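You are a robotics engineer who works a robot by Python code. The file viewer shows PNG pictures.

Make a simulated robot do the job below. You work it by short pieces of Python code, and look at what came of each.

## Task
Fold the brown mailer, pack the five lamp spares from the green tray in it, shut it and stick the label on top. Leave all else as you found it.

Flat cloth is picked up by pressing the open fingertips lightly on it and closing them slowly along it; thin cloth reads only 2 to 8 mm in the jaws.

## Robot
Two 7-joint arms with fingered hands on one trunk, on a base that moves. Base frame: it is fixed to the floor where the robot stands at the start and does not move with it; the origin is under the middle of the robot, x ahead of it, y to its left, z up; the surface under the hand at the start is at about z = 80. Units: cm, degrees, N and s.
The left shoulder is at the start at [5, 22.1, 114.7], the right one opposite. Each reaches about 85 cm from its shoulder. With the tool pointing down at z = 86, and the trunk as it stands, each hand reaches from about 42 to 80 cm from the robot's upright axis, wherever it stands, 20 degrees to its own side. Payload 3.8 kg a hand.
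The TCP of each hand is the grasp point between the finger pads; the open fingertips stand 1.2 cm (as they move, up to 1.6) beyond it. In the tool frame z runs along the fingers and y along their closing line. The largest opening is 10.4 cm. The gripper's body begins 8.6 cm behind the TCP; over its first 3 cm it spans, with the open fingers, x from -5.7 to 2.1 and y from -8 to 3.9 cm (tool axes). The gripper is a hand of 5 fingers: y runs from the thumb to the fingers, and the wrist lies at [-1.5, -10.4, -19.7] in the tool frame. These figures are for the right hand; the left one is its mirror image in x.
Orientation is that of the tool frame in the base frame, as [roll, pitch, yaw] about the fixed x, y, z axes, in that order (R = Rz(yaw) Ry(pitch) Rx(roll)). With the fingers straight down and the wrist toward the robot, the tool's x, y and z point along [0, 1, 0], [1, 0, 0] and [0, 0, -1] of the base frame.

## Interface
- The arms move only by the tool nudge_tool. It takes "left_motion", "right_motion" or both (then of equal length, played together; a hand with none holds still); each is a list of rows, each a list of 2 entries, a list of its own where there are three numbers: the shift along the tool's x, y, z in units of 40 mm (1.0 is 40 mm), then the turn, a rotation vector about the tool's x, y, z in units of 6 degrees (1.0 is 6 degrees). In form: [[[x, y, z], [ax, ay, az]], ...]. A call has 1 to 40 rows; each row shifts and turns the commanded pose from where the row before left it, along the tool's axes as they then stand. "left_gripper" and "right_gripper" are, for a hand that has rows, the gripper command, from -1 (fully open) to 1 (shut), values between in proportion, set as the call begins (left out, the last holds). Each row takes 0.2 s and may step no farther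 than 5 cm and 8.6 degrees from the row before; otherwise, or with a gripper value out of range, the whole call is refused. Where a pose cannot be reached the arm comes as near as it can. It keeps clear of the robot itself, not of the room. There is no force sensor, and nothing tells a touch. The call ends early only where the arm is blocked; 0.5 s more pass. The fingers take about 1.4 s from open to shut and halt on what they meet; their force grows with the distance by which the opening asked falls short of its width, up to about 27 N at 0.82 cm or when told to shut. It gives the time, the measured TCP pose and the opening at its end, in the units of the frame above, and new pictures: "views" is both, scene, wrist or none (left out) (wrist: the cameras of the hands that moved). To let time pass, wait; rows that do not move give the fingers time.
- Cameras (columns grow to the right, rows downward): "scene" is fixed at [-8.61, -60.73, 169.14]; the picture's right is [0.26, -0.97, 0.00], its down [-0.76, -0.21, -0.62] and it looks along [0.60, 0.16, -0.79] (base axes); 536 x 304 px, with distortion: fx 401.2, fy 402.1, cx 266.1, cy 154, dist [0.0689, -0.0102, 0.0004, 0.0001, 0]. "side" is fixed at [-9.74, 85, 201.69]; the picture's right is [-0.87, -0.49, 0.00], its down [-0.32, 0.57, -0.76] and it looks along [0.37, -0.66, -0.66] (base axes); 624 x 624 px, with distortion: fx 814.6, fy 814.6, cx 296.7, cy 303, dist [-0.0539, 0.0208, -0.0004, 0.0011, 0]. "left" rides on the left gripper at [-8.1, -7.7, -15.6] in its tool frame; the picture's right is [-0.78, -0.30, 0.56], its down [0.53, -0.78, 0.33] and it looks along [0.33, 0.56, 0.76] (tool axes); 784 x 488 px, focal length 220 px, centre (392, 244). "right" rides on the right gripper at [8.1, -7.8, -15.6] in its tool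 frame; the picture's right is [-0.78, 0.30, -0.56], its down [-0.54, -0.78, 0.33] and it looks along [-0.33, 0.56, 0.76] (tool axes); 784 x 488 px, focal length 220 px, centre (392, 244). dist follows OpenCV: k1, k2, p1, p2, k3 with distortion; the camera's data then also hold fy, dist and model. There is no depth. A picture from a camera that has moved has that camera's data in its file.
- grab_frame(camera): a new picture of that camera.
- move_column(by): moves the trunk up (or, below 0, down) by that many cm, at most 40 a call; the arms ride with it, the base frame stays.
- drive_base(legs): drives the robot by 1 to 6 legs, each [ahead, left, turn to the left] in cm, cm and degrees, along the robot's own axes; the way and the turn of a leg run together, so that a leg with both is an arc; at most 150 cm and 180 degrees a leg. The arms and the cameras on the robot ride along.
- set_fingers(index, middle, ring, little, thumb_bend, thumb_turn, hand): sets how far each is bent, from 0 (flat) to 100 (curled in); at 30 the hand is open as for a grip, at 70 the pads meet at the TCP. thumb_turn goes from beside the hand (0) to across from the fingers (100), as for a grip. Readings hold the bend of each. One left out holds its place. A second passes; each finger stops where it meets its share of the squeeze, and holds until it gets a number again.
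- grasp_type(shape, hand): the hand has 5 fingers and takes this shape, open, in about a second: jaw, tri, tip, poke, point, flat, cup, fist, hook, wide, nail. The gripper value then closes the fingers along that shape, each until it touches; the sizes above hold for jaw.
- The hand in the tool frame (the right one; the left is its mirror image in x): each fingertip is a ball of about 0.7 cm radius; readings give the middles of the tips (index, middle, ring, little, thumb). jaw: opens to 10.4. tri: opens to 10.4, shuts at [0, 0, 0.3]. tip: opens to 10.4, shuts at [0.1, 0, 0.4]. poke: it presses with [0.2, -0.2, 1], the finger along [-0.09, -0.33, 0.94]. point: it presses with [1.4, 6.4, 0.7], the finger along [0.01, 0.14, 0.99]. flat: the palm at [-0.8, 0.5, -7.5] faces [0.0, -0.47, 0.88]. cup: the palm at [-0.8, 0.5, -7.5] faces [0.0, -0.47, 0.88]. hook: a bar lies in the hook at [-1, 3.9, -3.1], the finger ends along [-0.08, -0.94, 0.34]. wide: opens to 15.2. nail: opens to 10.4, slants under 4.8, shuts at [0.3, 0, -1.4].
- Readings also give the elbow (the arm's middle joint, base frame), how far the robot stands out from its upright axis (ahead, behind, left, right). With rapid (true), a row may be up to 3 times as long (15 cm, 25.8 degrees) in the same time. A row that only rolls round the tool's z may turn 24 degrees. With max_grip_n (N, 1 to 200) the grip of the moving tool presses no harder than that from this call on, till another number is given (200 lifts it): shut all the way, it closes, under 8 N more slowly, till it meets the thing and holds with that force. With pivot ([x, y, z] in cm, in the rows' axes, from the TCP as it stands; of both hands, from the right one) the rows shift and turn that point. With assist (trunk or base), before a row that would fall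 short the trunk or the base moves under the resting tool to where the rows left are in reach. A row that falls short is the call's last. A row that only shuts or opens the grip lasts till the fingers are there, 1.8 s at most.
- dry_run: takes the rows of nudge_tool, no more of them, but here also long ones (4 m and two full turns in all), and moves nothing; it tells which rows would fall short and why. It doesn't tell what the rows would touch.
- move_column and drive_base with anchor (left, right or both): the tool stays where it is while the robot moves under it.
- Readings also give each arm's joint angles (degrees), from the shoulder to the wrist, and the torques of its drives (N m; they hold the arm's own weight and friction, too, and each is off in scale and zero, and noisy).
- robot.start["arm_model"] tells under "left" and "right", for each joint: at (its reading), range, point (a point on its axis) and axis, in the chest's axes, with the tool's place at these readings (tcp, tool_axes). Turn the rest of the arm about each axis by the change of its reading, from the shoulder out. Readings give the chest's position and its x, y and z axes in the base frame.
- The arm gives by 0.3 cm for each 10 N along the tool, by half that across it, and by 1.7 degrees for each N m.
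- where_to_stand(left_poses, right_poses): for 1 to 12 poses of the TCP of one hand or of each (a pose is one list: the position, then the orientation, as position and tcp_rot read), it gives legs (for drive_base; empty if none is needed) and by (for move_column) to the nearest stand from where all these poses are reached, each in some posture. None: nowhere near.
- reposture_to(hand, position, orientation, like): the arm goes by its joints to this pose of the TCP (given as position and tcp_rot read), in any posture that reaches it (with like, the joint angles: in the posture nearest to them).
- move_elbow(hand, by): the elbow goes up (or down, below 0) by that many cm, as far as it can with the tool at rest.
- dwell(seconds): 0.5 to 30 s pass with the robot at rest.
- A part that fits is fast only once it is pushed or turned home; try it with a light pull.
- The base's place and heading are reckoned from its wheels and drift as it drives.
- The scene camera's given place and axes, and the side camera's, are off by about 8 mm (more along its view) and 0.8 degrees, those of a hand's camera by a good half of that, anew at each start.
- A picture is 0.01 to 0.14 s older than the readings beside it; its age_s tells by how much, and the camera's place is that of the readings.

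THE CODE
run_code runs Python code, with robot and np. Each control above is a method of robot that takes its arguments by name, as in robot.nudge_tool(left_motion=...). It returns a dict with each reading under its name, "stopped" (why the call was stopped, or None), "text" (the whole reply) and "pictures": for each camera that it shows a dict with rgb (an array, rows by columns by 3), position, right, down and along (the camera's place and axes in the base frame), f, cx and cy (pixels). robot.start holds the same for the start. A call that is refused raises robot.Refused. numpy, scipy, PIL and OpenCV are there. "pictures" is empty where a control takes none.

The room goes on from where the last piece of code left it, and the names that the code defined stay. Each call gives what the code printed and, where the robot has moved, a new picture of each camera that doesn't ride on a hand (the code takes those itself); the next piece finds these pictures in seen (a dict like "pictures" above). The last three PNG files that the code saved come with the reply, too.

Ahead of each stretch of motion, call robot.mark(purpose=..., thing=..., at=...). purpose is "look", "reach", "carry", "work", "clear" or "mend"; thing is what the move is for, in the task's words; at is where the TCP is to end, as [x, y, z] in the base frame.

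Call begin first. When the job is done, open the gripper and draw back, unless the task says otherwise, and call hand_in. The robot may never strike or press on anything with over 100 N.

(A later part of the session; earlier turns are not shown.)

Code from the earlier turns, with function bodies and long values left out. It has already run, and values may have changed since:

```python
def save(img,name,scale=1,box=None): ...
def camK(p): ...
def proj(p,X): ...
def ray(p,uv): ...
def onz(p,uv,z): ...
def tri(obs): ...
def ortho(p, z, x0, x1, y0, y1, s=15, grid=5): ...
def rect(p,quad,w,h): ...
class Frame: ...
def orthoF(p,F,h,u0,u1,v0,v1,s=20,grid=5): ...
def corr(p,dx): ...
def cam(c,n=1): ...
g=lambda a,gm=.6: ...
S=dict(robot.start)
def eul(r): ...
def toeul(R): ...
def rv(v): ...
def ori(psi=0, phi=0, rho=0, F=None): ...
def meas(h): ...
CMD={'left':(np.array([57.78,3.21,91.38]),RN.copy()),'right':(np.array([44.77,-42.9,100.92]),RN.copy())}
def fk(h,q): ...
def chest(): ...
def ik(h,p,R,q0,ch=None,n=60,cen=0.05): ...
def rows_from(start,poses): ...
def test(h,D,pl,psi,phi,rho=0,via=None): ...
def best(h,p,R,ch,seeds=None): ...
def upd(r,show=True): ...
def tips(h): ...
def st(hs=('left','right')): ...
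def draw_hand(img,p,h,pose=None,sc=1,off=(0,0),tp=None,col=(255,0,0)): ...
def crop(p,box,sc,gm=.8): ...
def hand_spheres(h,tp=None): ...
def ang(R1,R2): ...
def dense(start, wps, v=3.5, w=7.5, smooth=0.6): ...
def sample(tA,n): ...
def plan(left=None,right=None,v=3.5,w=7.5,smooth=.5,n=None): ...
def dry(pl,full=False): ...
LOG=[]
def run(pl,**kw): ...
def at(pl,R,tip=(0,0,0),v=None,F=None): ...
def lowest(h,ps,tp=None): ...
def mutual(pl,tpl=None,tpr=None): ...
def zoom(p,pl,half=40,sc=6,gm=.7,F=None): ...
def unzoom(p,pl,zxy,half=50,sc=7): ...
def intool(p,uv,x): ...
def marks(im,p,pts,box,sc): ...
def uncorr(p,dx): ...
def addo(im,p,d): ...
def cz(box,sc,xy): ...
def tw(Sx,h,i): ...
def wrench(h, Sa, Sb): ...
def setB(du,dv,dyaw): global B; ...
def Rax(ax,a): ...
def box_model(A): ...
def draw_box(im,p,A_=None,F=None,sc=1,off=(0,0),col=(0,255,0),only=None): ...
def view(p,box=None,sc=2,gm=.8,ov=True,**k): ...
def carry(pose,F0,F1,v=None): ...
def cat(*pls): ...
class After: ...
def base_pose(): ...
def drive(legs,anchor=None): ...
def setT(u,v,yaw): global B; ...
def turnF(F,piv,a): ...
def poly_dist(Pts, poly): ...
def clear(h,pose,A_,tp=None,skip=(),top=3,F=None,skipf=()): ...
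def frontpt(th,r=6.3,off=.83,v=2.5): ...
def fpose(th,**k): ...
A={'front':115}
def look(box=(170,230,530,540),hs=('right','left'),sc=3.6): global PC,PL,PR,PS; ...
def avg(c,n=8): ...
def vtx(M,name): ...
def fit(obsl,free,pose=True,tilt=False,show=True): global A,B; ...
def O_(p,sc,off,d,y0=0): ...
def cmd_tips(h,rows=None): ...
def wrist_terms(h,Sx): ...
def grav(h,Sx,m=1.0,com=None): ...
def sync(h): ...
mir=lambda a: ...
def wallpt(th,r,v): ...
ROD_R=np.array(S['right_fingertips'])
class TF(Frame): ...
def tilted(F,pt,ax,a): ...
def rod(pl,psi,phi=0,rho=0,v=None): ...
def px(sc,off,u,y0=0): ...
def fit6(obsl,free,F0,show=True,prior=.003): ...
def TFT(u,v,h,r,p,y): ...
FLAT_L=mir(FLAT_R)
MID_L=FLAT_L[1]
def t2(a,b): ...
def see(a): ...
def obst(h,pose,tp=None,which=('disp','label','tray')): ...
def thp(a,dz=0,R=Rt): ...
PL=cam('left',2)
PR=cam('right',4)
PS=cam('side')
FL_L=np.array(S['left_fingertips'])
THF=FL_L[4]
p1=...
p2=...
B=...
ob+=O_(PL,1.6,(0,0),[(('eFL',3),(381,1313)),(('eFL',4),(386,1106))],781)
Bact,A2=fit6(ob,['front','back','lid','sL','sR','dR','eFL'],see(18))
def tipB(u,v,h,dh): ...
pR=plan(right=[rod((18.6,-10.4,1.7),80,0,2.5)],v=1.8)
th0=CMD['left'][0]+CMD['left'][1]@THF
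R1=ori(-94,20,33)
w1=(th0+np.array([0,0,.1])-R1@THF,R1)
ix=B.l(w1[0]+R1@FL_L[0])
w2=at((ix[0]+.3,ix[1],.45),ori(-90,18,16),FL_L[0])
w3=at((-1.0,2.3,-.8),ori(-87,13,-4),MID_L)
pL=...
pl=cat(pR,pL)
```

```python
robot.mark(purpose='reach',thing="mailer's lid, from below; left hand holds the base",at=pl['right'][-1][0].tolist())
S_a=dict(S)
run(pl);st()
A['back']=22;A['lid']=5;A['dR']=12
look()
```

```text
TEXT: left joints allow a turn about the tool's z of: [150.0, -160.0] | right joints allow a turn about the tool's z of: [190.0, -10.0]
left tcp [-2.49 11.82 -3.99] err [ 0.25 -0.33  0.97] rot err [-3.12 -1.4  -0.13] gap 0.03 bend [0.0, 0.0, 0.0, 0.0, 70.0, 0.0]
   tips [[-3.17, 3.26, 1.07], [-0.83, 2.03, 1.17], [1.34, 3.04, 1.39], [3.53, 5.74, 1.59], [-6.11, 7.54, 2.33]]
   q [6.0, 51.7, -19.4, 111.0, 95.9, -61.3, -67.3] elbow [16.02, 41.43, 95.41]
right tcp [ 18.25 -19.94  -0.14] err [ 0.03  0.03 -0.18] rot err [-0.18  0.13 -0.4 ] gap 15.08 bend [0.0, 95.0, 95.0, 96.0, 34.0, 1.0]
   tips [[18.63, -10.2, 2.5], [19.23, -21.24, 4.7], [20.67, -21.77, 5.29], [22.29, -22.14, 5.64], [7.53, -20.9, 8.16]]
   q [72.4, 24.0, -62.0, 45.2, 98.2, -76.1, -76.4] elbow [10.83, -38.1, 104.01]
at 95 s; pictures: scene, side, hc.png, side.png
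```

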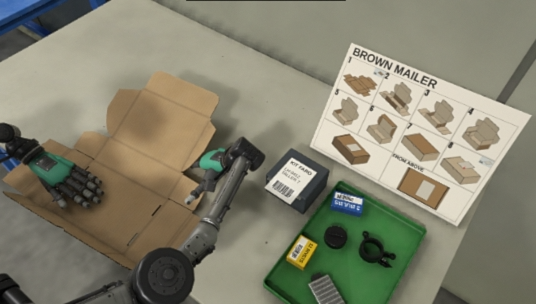

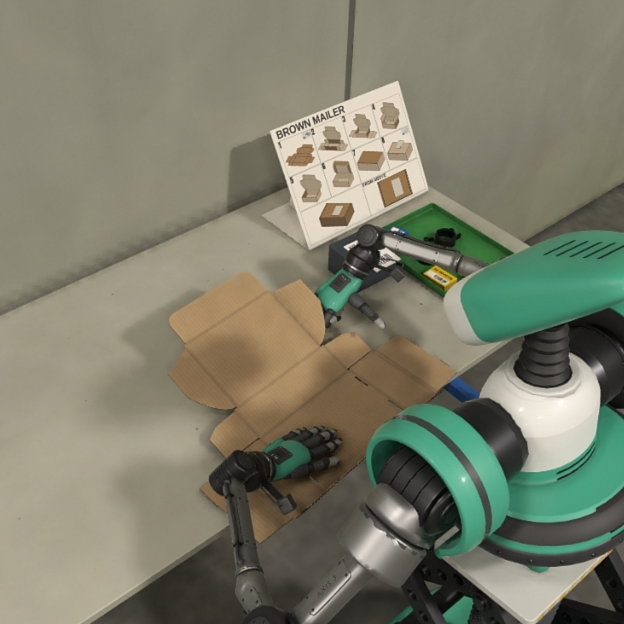

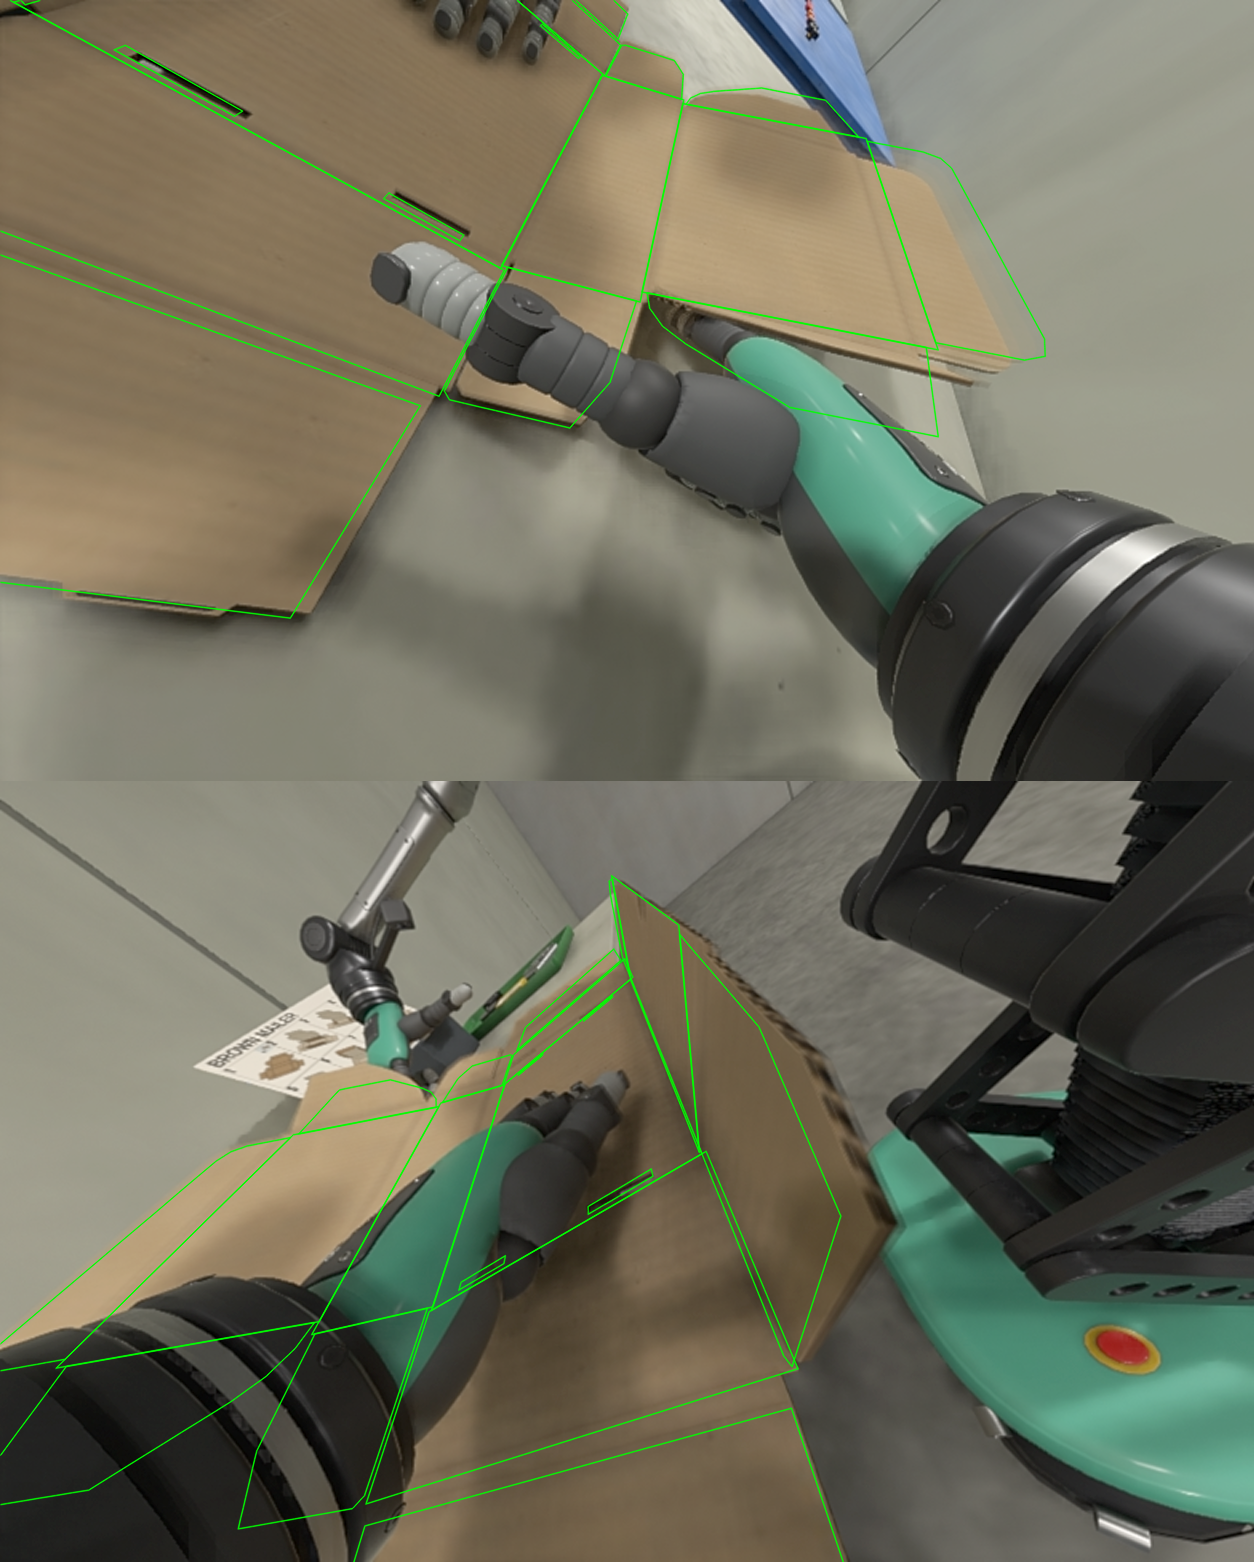

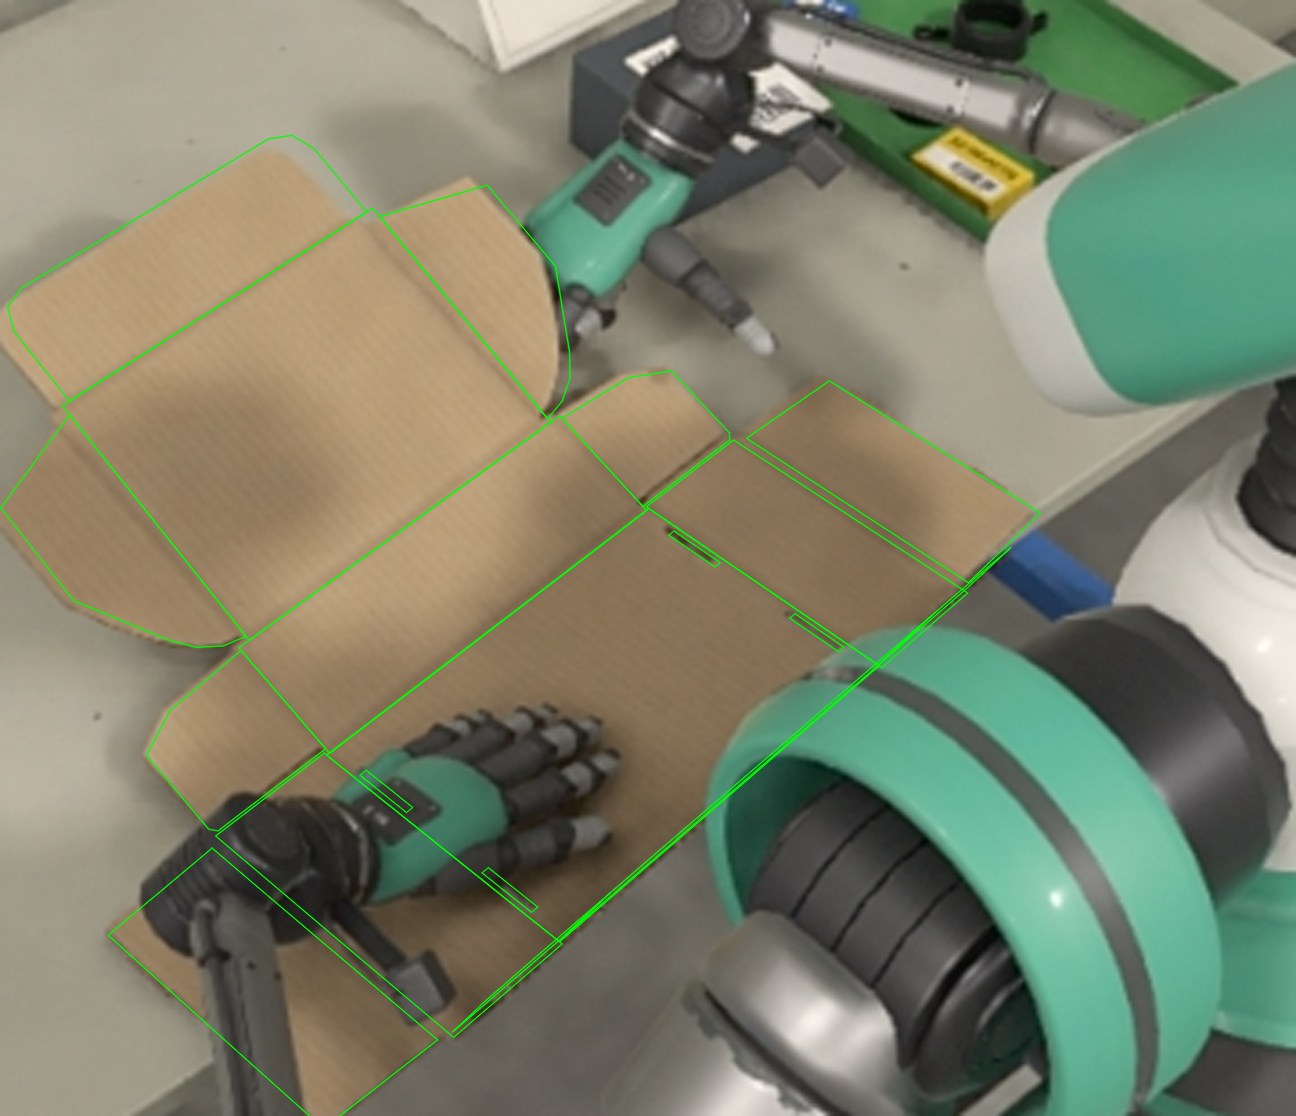

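```python
ob=O_(PS,3.6,(170,230),[(('slot1R',1),(667,529)),(('slot1R',0),(714,561)),(('slot-1R',0),(787,613)),(('iL',2),(104,929)),(('iR',2),(822,376)),(('iR',3),(1036,514)),(('dR',5),(470,177)),(('eBR',3),(668,367)),(('dL',4),(68,605))])
ob+=O_(PR,1.6,(0,0),[(('slot1R',0),(395,192)),(('slot1R',1),(468,234)),(('slot-1R',0),(249,115)),(('slot-1R',1),(131,55)),(('iR',2),(310,614)),(('dR',0),(648,294)),(('dR',5),(987,385)),(('eBR',3),(583,425))])
ob+=O_(PL,1.6,(0,0),[(('eFL',3),(897,1222)),(('eFL',4),(808,1048))],781)
Bact,A2=fit6(ob,['front','back','lid','sL','sR','dR','eFL'],B)
print(wrench('left',S_a,S)[0] if 0 else '')
M=box_model(A2);Rm,tm=M['_lid'];print('tip in lid frame',((Bact.l(tips('right')[0])-tm)@Rm).round(2))
save(np.vstack([view(PR,sc=1.6,A_=A2,F=Bact),view(PL,sc=1.6,A_=A2,F=Bact)]),'hc.png')
```

```text
o in T [-14.74   3.09   0.03] rpy in T [-0.6 -2.2  6.4] {'front': 64.2, 'back': 15.9, 'lid': 9.2, 'dR': 33.6, 'sL': 2.7, 'sR': -1.9, 'eFL': -1.2} resid [0.7 0.5 0.2 0.7 0.2 1.  2.4 1.5 0.3 1.5 0.8 1.6 0.1 0.6 3.6 0.8 0.5 3.4 2.1]

tip in lid frame [ 18.25 -10.45  -1.54]
at 95 s; pictures: hc.png
```

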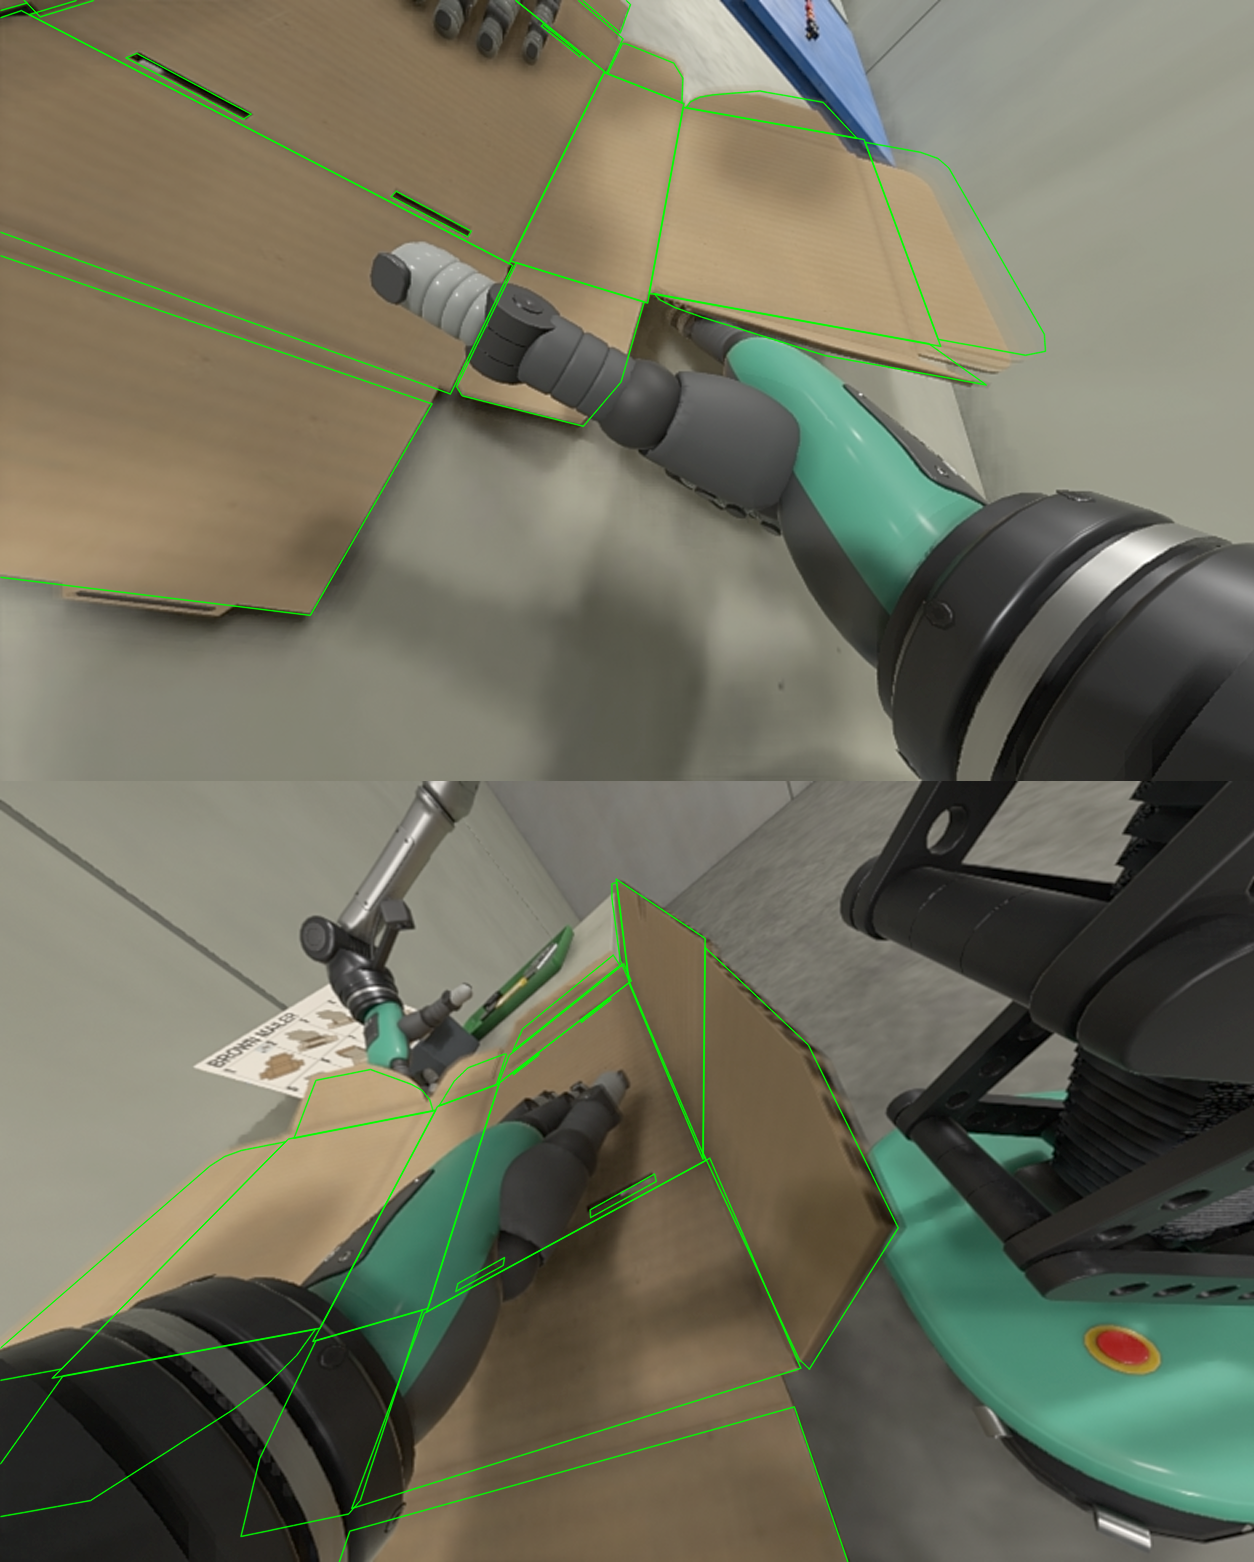

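```python
setT(-14.74,3.09,6.4);A.update(front=64.2,dR=0)
def lidpt(th,lam,d,v,off=.7):
    Rm,tm=box_model({'back':th,'lid':lam})['_lid'];return Rm@np.array([15.92+d,v,-off])+tm
KB=[(35,10,2.8,1.2,85),(50,14,3.0,1.0,88),(65,18,3.0,.8,90),(80,19,3.0,.7,91),(95,20,2.8,.7,91),(110,20,2.4,.7,90),(120,19,2.1,.7,88),(128,19,1.9,.7,87)]
wp=[rod(lidpt(th,lam,d,-10.0,off),psi,0,2) for th,lam,d,off,psi in KB]
for k,p in zip(KB,wp): print(k,lidpt(*k[:3],-10,k[3]).round(1),clear('right',p,dict(A,back=k[0],lid=k[1]),ROD_R,top=4),obst('right',p,ROD_R)[0])
pl=plan(right=wp,v=1.8);dry(pl);print(mutual(pl,None,ROD_R))
print(clear('left',meas('left'),dict(A,back=138,lid=19),None,skip=('base',),top=5))
```

```text
(35, 10, 2.8, 1.2, 85) [ 17.5 -10.    5.5] [(-0.9, 'dR', 'palm'), (-0.9, 'dR', 'middle'), (-0.8, 'dR', 'index'), (-0.4, 'lid', 'index')] (8.4, 'label', 'flange')
(50, 14, 3.0, 1.0, 88) [ 15.5 -10.    8.1] [(-1.0, 'dR', 'palm'), (-1.0, 'dR', 'index'), (-0.2, 'lid', 'index'), (0.2, 'dR', 'middle')] (10.6, 'label', 'flange')
(65, 18, 3.0, 0.8, 90) [ 12.8 -10.    9.8] [(-0.5, 'dR', 'palm'), (-0.2, 'dR', 'index'), (0.1, 'lid', 'index'), (1.8, 'dR', 'middle')] (12.4, 'label', 'flange')
(80, 19, 3.0, 0.7, 91) [ 10.  -10.   10.6] [(0.2, 'lid', 'index'), (0.4, 'dR', 'index'), (1.0, 'dR', 'palm'), (2.4, 'back', 'index')] (13.8, 'label', 'flange')
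(95, 20, 2.8, 0.7, 91) [  7.3 -10.   10.4] [(0.2, 'lid', 'index'), (0.7, 'dR', 'index'), (2.2, 'back', 'index'), (2.4, 'dR', 'palm')] (14.8, 'label', 'flange')
(110, 20, 2.4, 0.7, 90) [  4.9 -10.    9.5] [(0.2, 'lid', 'index'), (0.9, 'dR', 'index'), (1.8, 'back', 'index'), (2.4, 'eBR', 'middle')] (15.5, 'label', 'flange')
(120, 19, 2.1, 0.7, 88) [  3.6 -10.    8.6] [(0.2, 'lid', 'index'), (0.9, 'dR', 'index'), (1.5, 'back', 'index'), (1.8, 'eBR', 'middle')] (16.0, 'label', 'flange')
(128, 19, 1.9, 0.7, 87) [  2.6 -10.    7.7] [(0.2, 'lid', 'index'), (0.9, 'dR', 'index'), (1.4, 'back', 'index'), (1.5, 'eBR', 'middle')] (16.3, 'label', 'flange')
14 rows: every row is in reach
(13.5, 13, 'middle', 'index')
[(-0.7, 'dL', 'palm'), (-0.2, 'eBL', 'palm'), (0.1, 'back', 'palm'), (0.4, 'lid', 'palm'), (0.6, 'eBL', 'little')]
at 95 s; pictures: scene, side
```

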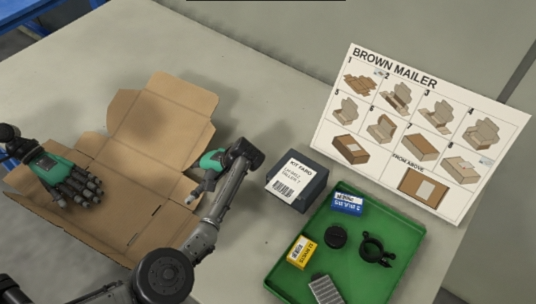

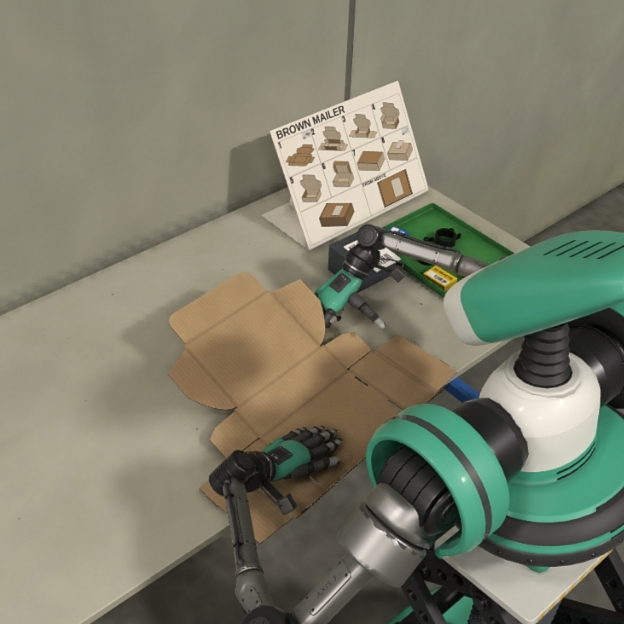

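```python
pl=plan(right=wp[:5],v=1.8)
robot.mark(purpose='work',thing="mailer's back wall: fold it up",at=pl['right'][-1][0].tolist())
run(pl);st();A.update(back=95,lid=20);look()
```

```text
TEXT: right joints allow a turn about the tool's z of: [220.0, -110.0]
left tcp [-2.48 11.73 -3.99] err [ 0.32 -0.38  0.97] rot err [-2.83 -1.08  0.36] gap 0.03 bend [0.0, 0.0, 1.0, 0.0, 32.0, 0.0]
   tips [[-3.22, 2.94, 1.51], [-0.88, 2.17, 0.79], [1.28, 3.17, 0.64], [3.52, 5.66, 1.36], [-6.14, 7.39, 2.27]]
   q [6.0, 51.7, -19.4, 110.9, 95.7, -61.2, -66.7] elbow [16.25, 41.53, 95.66]
right tcp [  8.56 -19.7    7.76] err [ 0.02 -0.11 -0.13] rot err [ 0.2   0.1  -0.67] gap 15.42 bend [0.0, 95.0, 95.0, 96.0, 34.0, 1.0]
   tips [[8.13, -9.92, 10.5], [9.73, -20.87, 12.6], [11.23, -21.19, 13.18], [12.89, -21.31, 13.53], [-1.88, -22.34, 16.04]]
   q [70.4, 43.8, -61.6, 82.8, 103.7, -80.7, -64.4] elbow [2.72, -44.38, 105.47]
at 97 s; pictures: scene, side, hc.png, side.png
```

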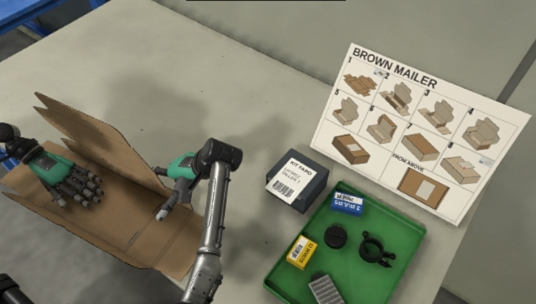

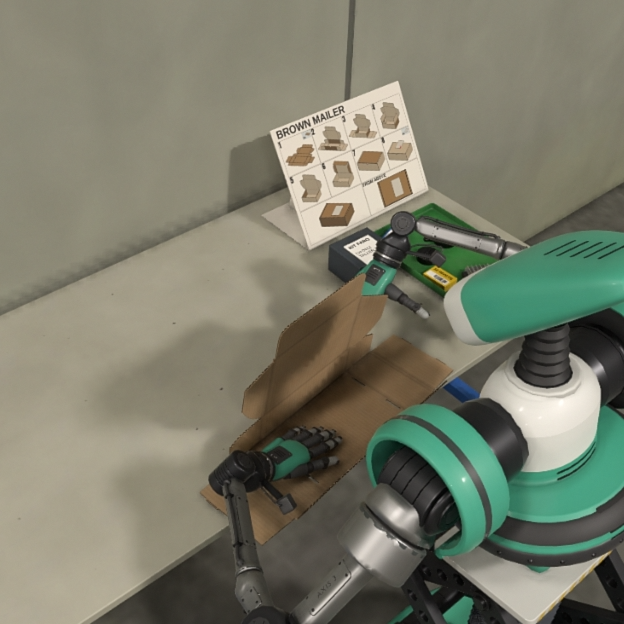

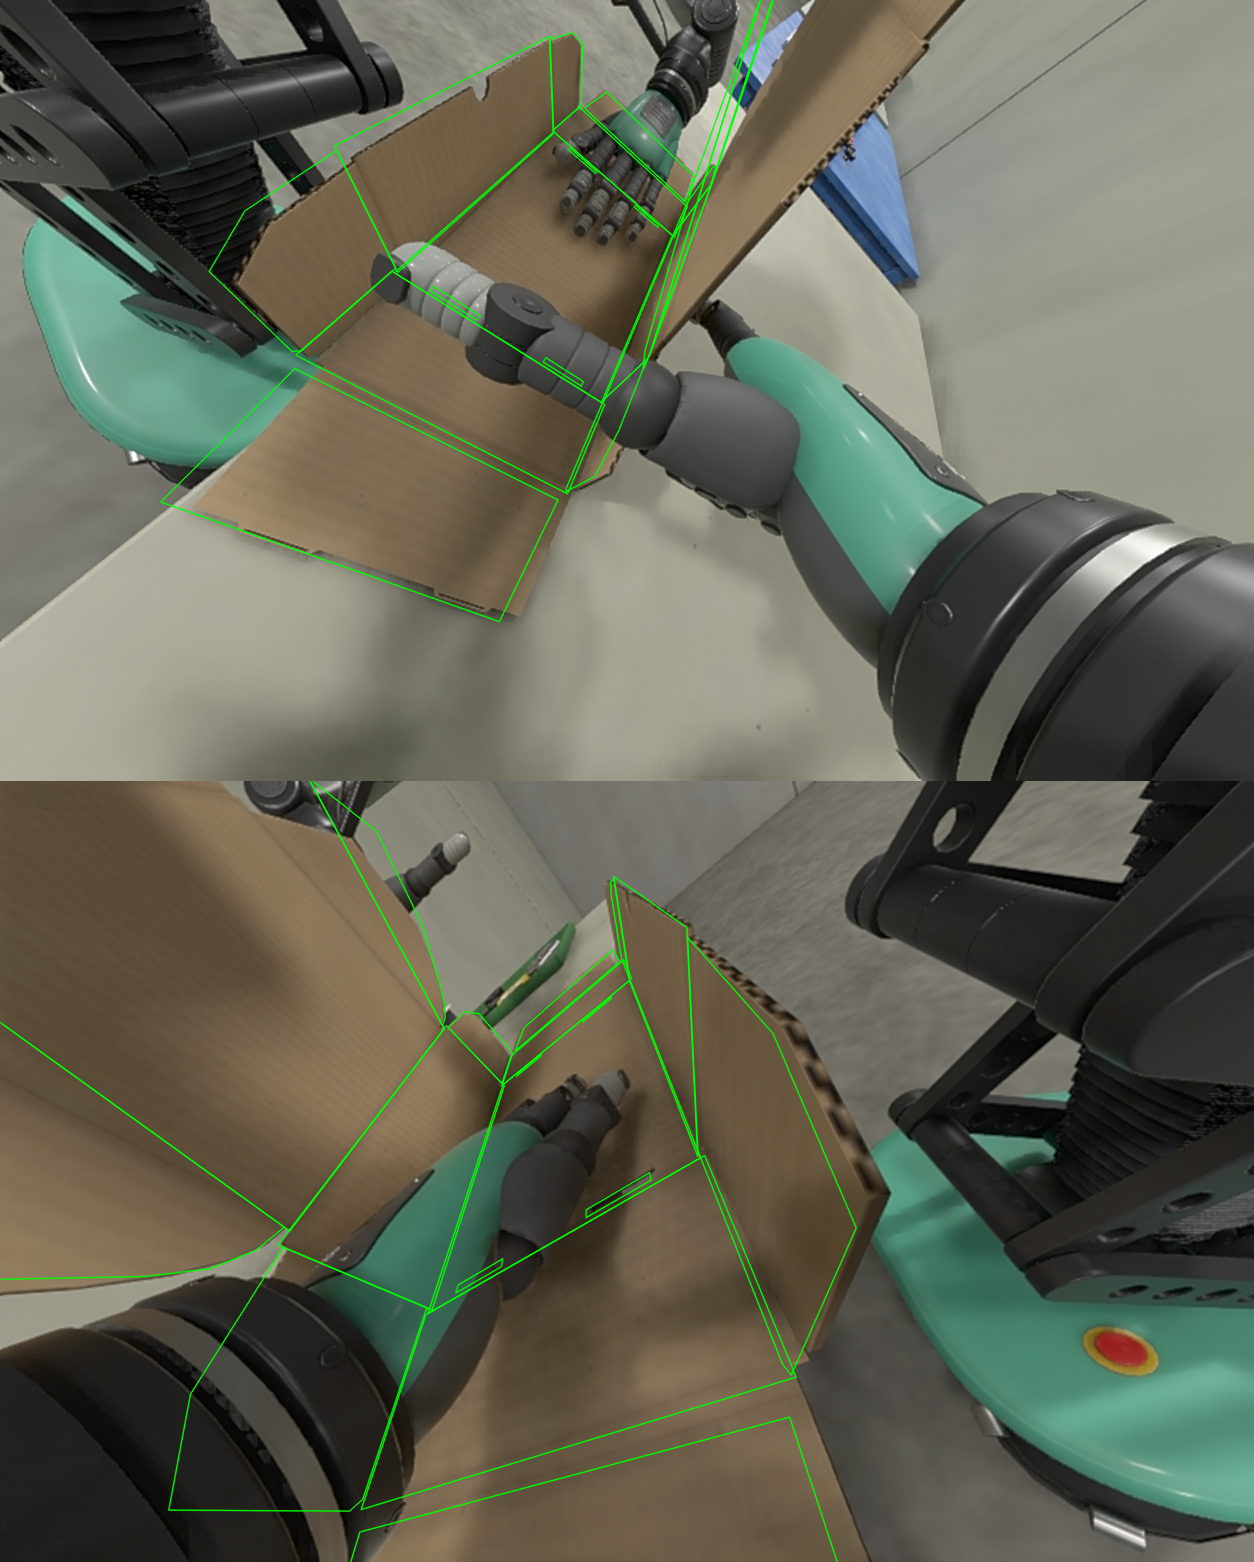

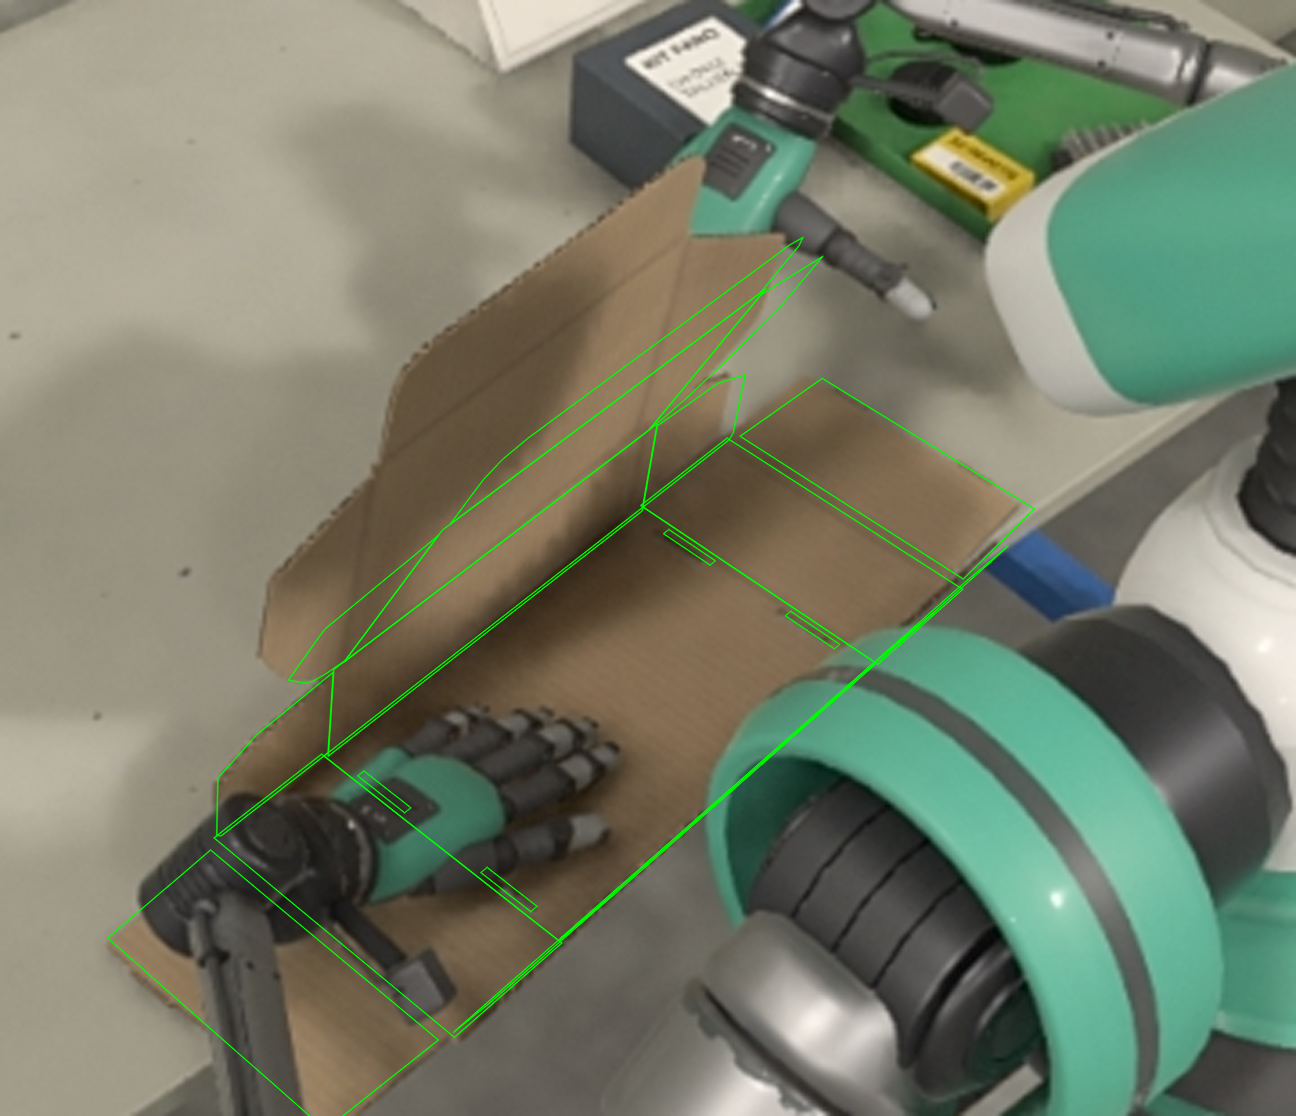

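```python
ob=O_(PS,3.6,(170,230),[(('iR',2),(813,373)),(('iR',3),(1019,503)),(('dR',5),(783,236)),(('dR',6),(690,236)),(('eBR',3),(729,375)),(('dL',4),(259,654)),(('dL',5),(268,585))])
ob+=O_(PR,1.6,(0,0),[(('iR',2),(521,616)),(('iR',3),(199,513)),(('eFR',3),(236,285)),(('eBR',3),(612,474))])
ob+=O_(PL,1.6,(0,0),[(('eFL',3),(888,1192)),(('eFL',4),(797,1022)),(('dL',0),(290,1229)),(('dR',0),(444,1027))],781)
fit(ob,['front','back','lid','dR','dL','eFL','eFR','eBR'])
M=box_model(A);Rm,tm=M['_lid'];print('tip in lid frame',((B.l(tips('right')[0])-tm)@Rm).round(2))
print(wrench('right',LOG[-2],LOG[-1]) if 0 else '')
save(np.vstack([view(PR,sc=1.6),view(PL,sc=1.6)]),'hc.png');save(view(PS,(170,230,530,540),sc=3.6),'side.png')
```

```text
box in T [-14.45   3.4    0.  ] yaw 8.23 {'front': 62.0, 'back': 102.2, 'lid': -5.1, 'dR': 18.2, 'dL': -4.4, 'eFL': 1.0, 'eFR': 1.8, 'eBR': -4.8} resid [3.5 1.6 0.9 1.2 1.3 2.  1.4 1.5 2.  1.2 0.5 9.3 3.  1.  0.9]
tip in lid frame [ 18.89 -10.43  -0.91]

at 97 s; pictures: hc.png, side.png
```

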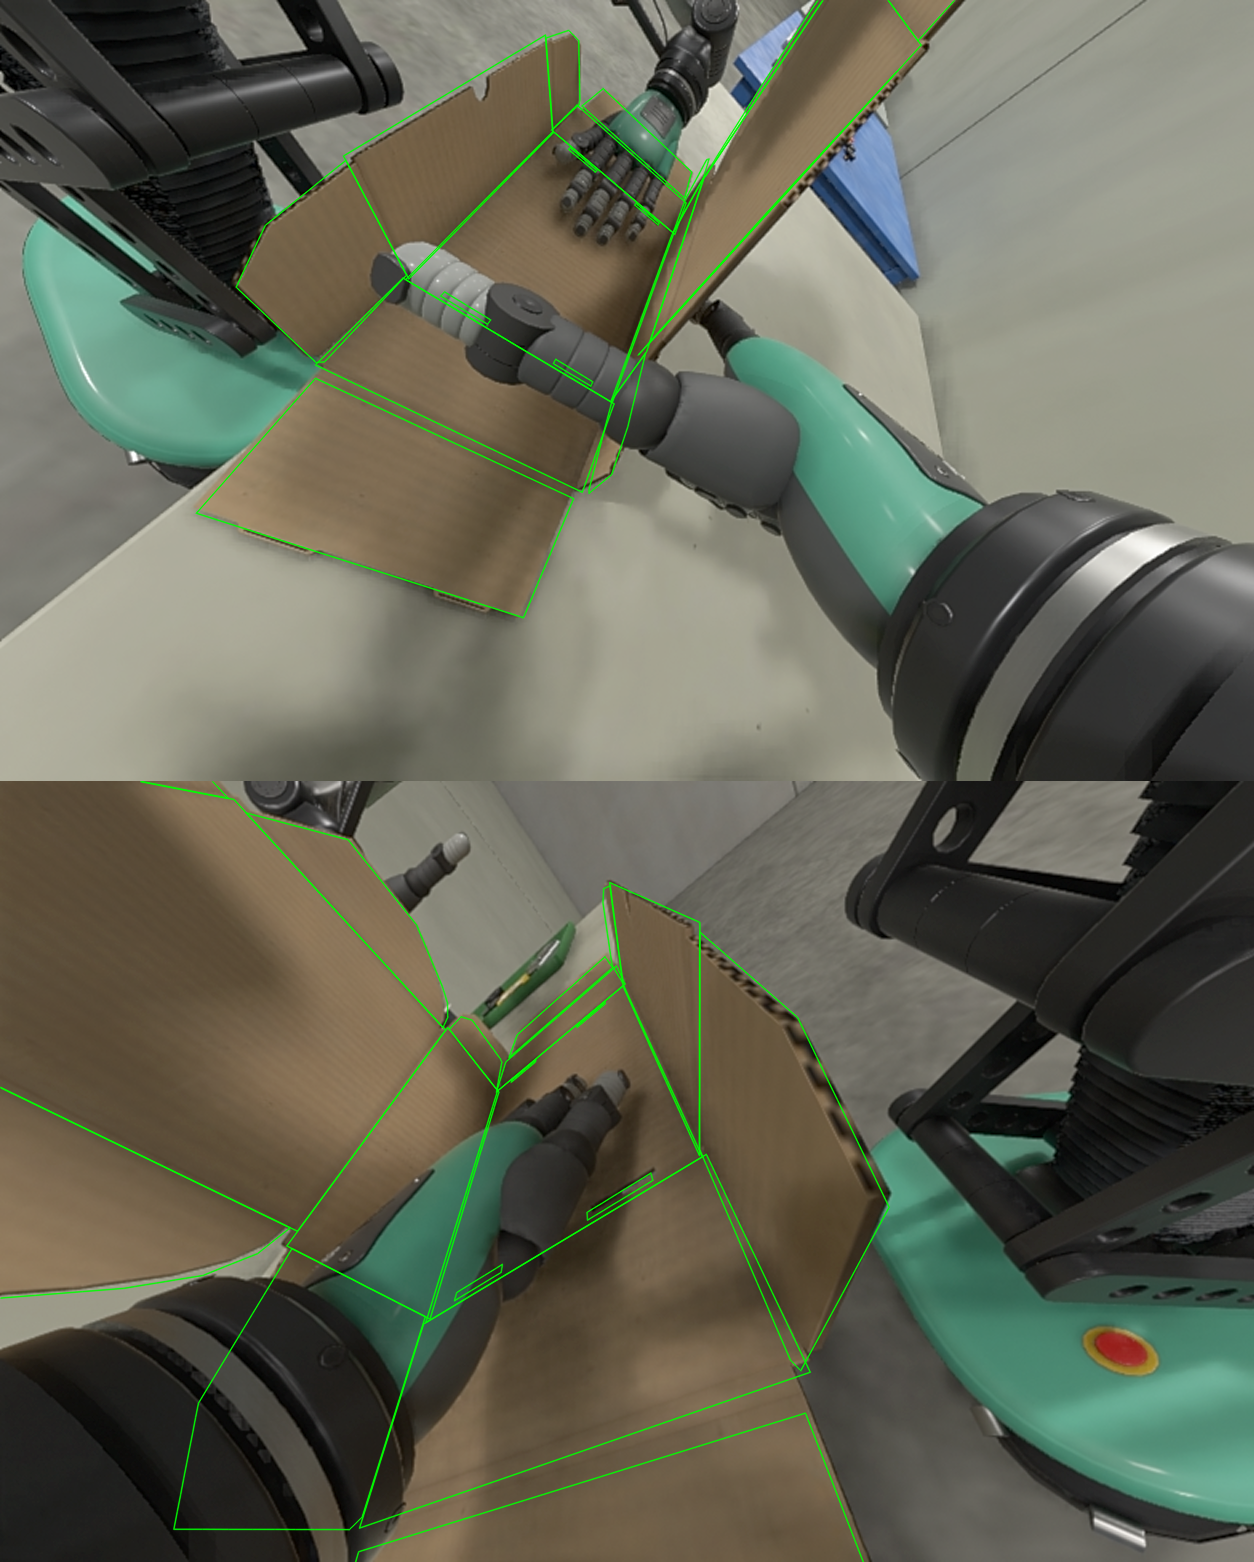

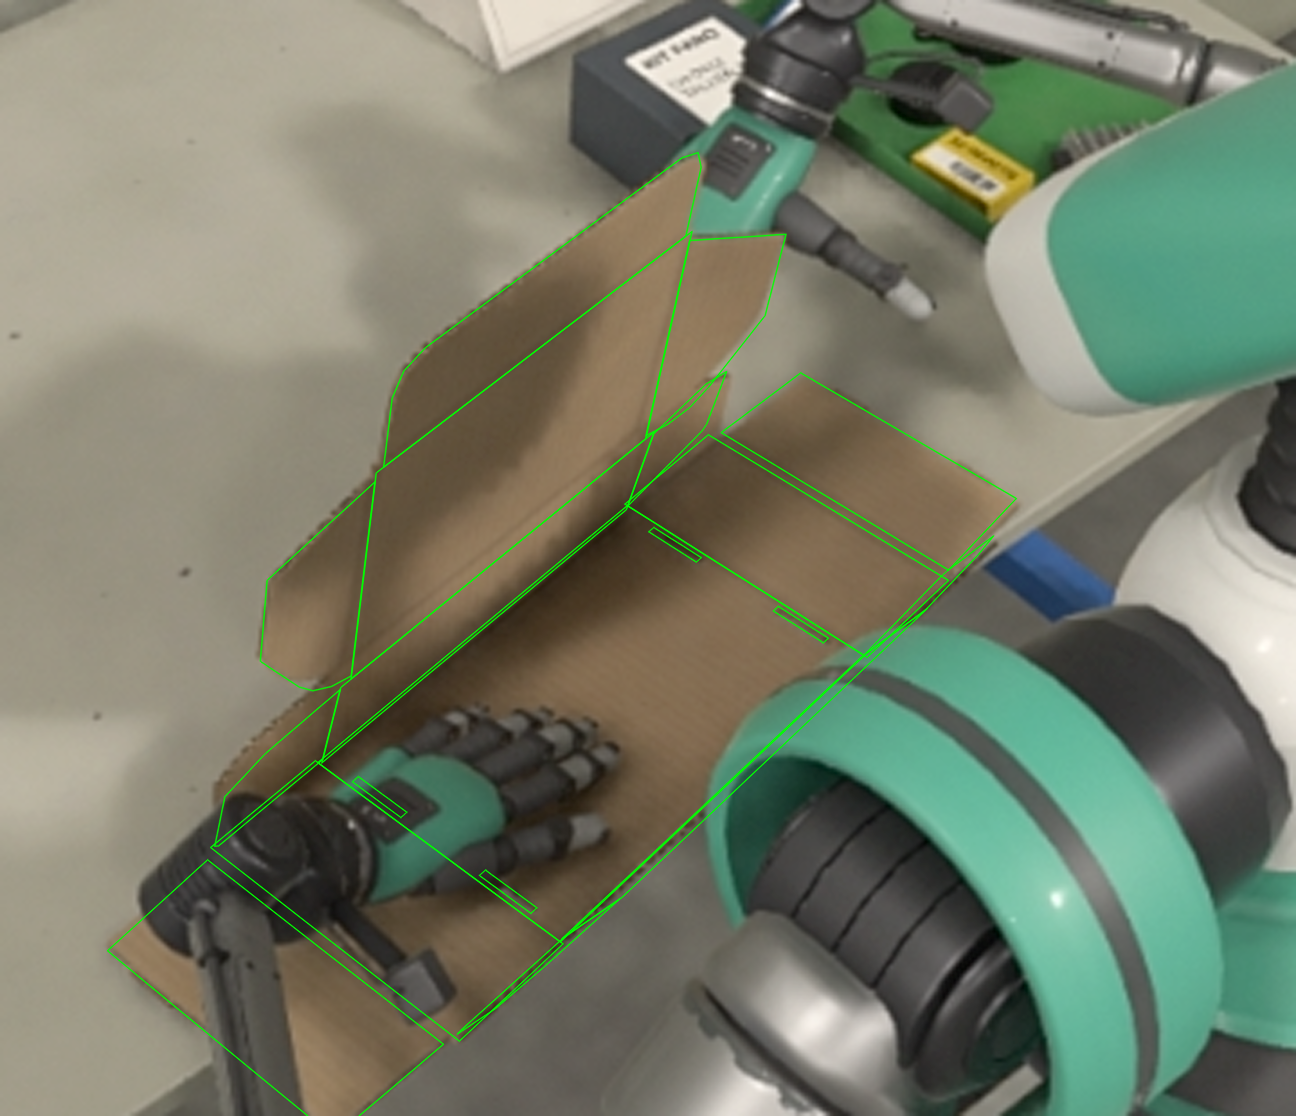

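```python
setT(-14.55,3.3,7.8)
KB=[(110,3,3.0,.0,90),(122,4,2.7,.05,88),(133,5,2.4,.1,87)]
wp=[rod(lidpt(th,lam,d,-10.2,off),psi,0,2) for th,lam,d,off,psi in KB]
for k,p in zip(KB,wp): print(k,lidpt(*k[:3],-10,k[3]).round(1),clear('right',p,dict(A,back=k[0],lid=k[1],dR=0,eBR=0),ROD_R,top=4))
print(clear('left',meas('left'),dict(A,back=138,lid=6),None,skip=('base',),top=5))
pl=plan(right=wp,v=1.4)
if dry(pl):
    robot.mark(purpose='work',thing="mailer's back wall: crease it past upright",at=pl['right'][-1][0].tolist())
    S_b=dict(S);run(pl);st();A.update(back=133,lid=5,eBR=0,dL=0,dR=10);look()
```

```text
(110, 3, 3.0, 0.0, 90) [  4.8 -10.    9.9] [(-0.5, 'lid', 'index'), (-0.1, 'dR', 'index'), (1.4, 'dR', 'palm'), (2.1, 'dR', 'middle')]
(122, 4, 2.7, 0.05, 88) [  3.  -10.    8.7] [(-0.5, 'lid', 'index'), (0.1, 'dR', 'index'), (2.0, 'back', 'index'), (2.1, 'eBR', 'middle')]
(133, 5, 2.4, 0.1, 87) [  1.7 -10.    7.3] [(-0.4, 'lid', 'index'), (0.3, 'dR', 'index'), (1.5, 'eBR', 'middle'), (1.7, 'back', 'index')]
[(-0.5, 'eBL', 'palm'), (-0.3, 'dL', 'palm'), (-0.1, 'back', 'palm'), (0.2, 'lid', 'palm'), (0.5, 'dL', 'flange')]
7 rows: every row is in reach
TEXT: right joints allow a turn about the tool's z of: [200.0, -130.0]
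left tcp [-2.47 11.76 -4.03] err [ 0.25 -0.24  0.93] rot err [-3.06 -1.11  0.27] gap 0.03 bend [0.0, 0.0, 0.0, 0.0, 32.0, 0.0]
   tips [[-3.45, 3.01, 1.5], [-1.1, 2.03, 0.78], [1.09, 3.02, 0.83], [3.37, 5.55, 1.35], [-6.25, 7.53, 2.24]]
   q [5.8, 51.7, -19.4, 110.8, 95.8, -61.1, -66.9] elbow [15.76, 41.57, 96.08]
right tcp [  2.27 -19.76   4.9 ] err [0.04 0.09 0.12] rot err [ 0.61  0.16 -0.79] gap 14.81 bend [0.0, 95.0, 95.0, 96.0, 34.0, 1.0]
   tips [[1.52, -10.11, 7.42], [3.35, -21.05, 9.73], [4.83, -21.47, 10.31], [6.47, -21.71, 10.65], [-8.33, -21.7, 13.18]]
   q [62.1, 53.8, -60.9, 98.3, 102.5, -72.6, -59.2] elbow [-2.51, -46.35, 104.59]
at 100 s; pictures: scene, side, hc.png, side.png
```

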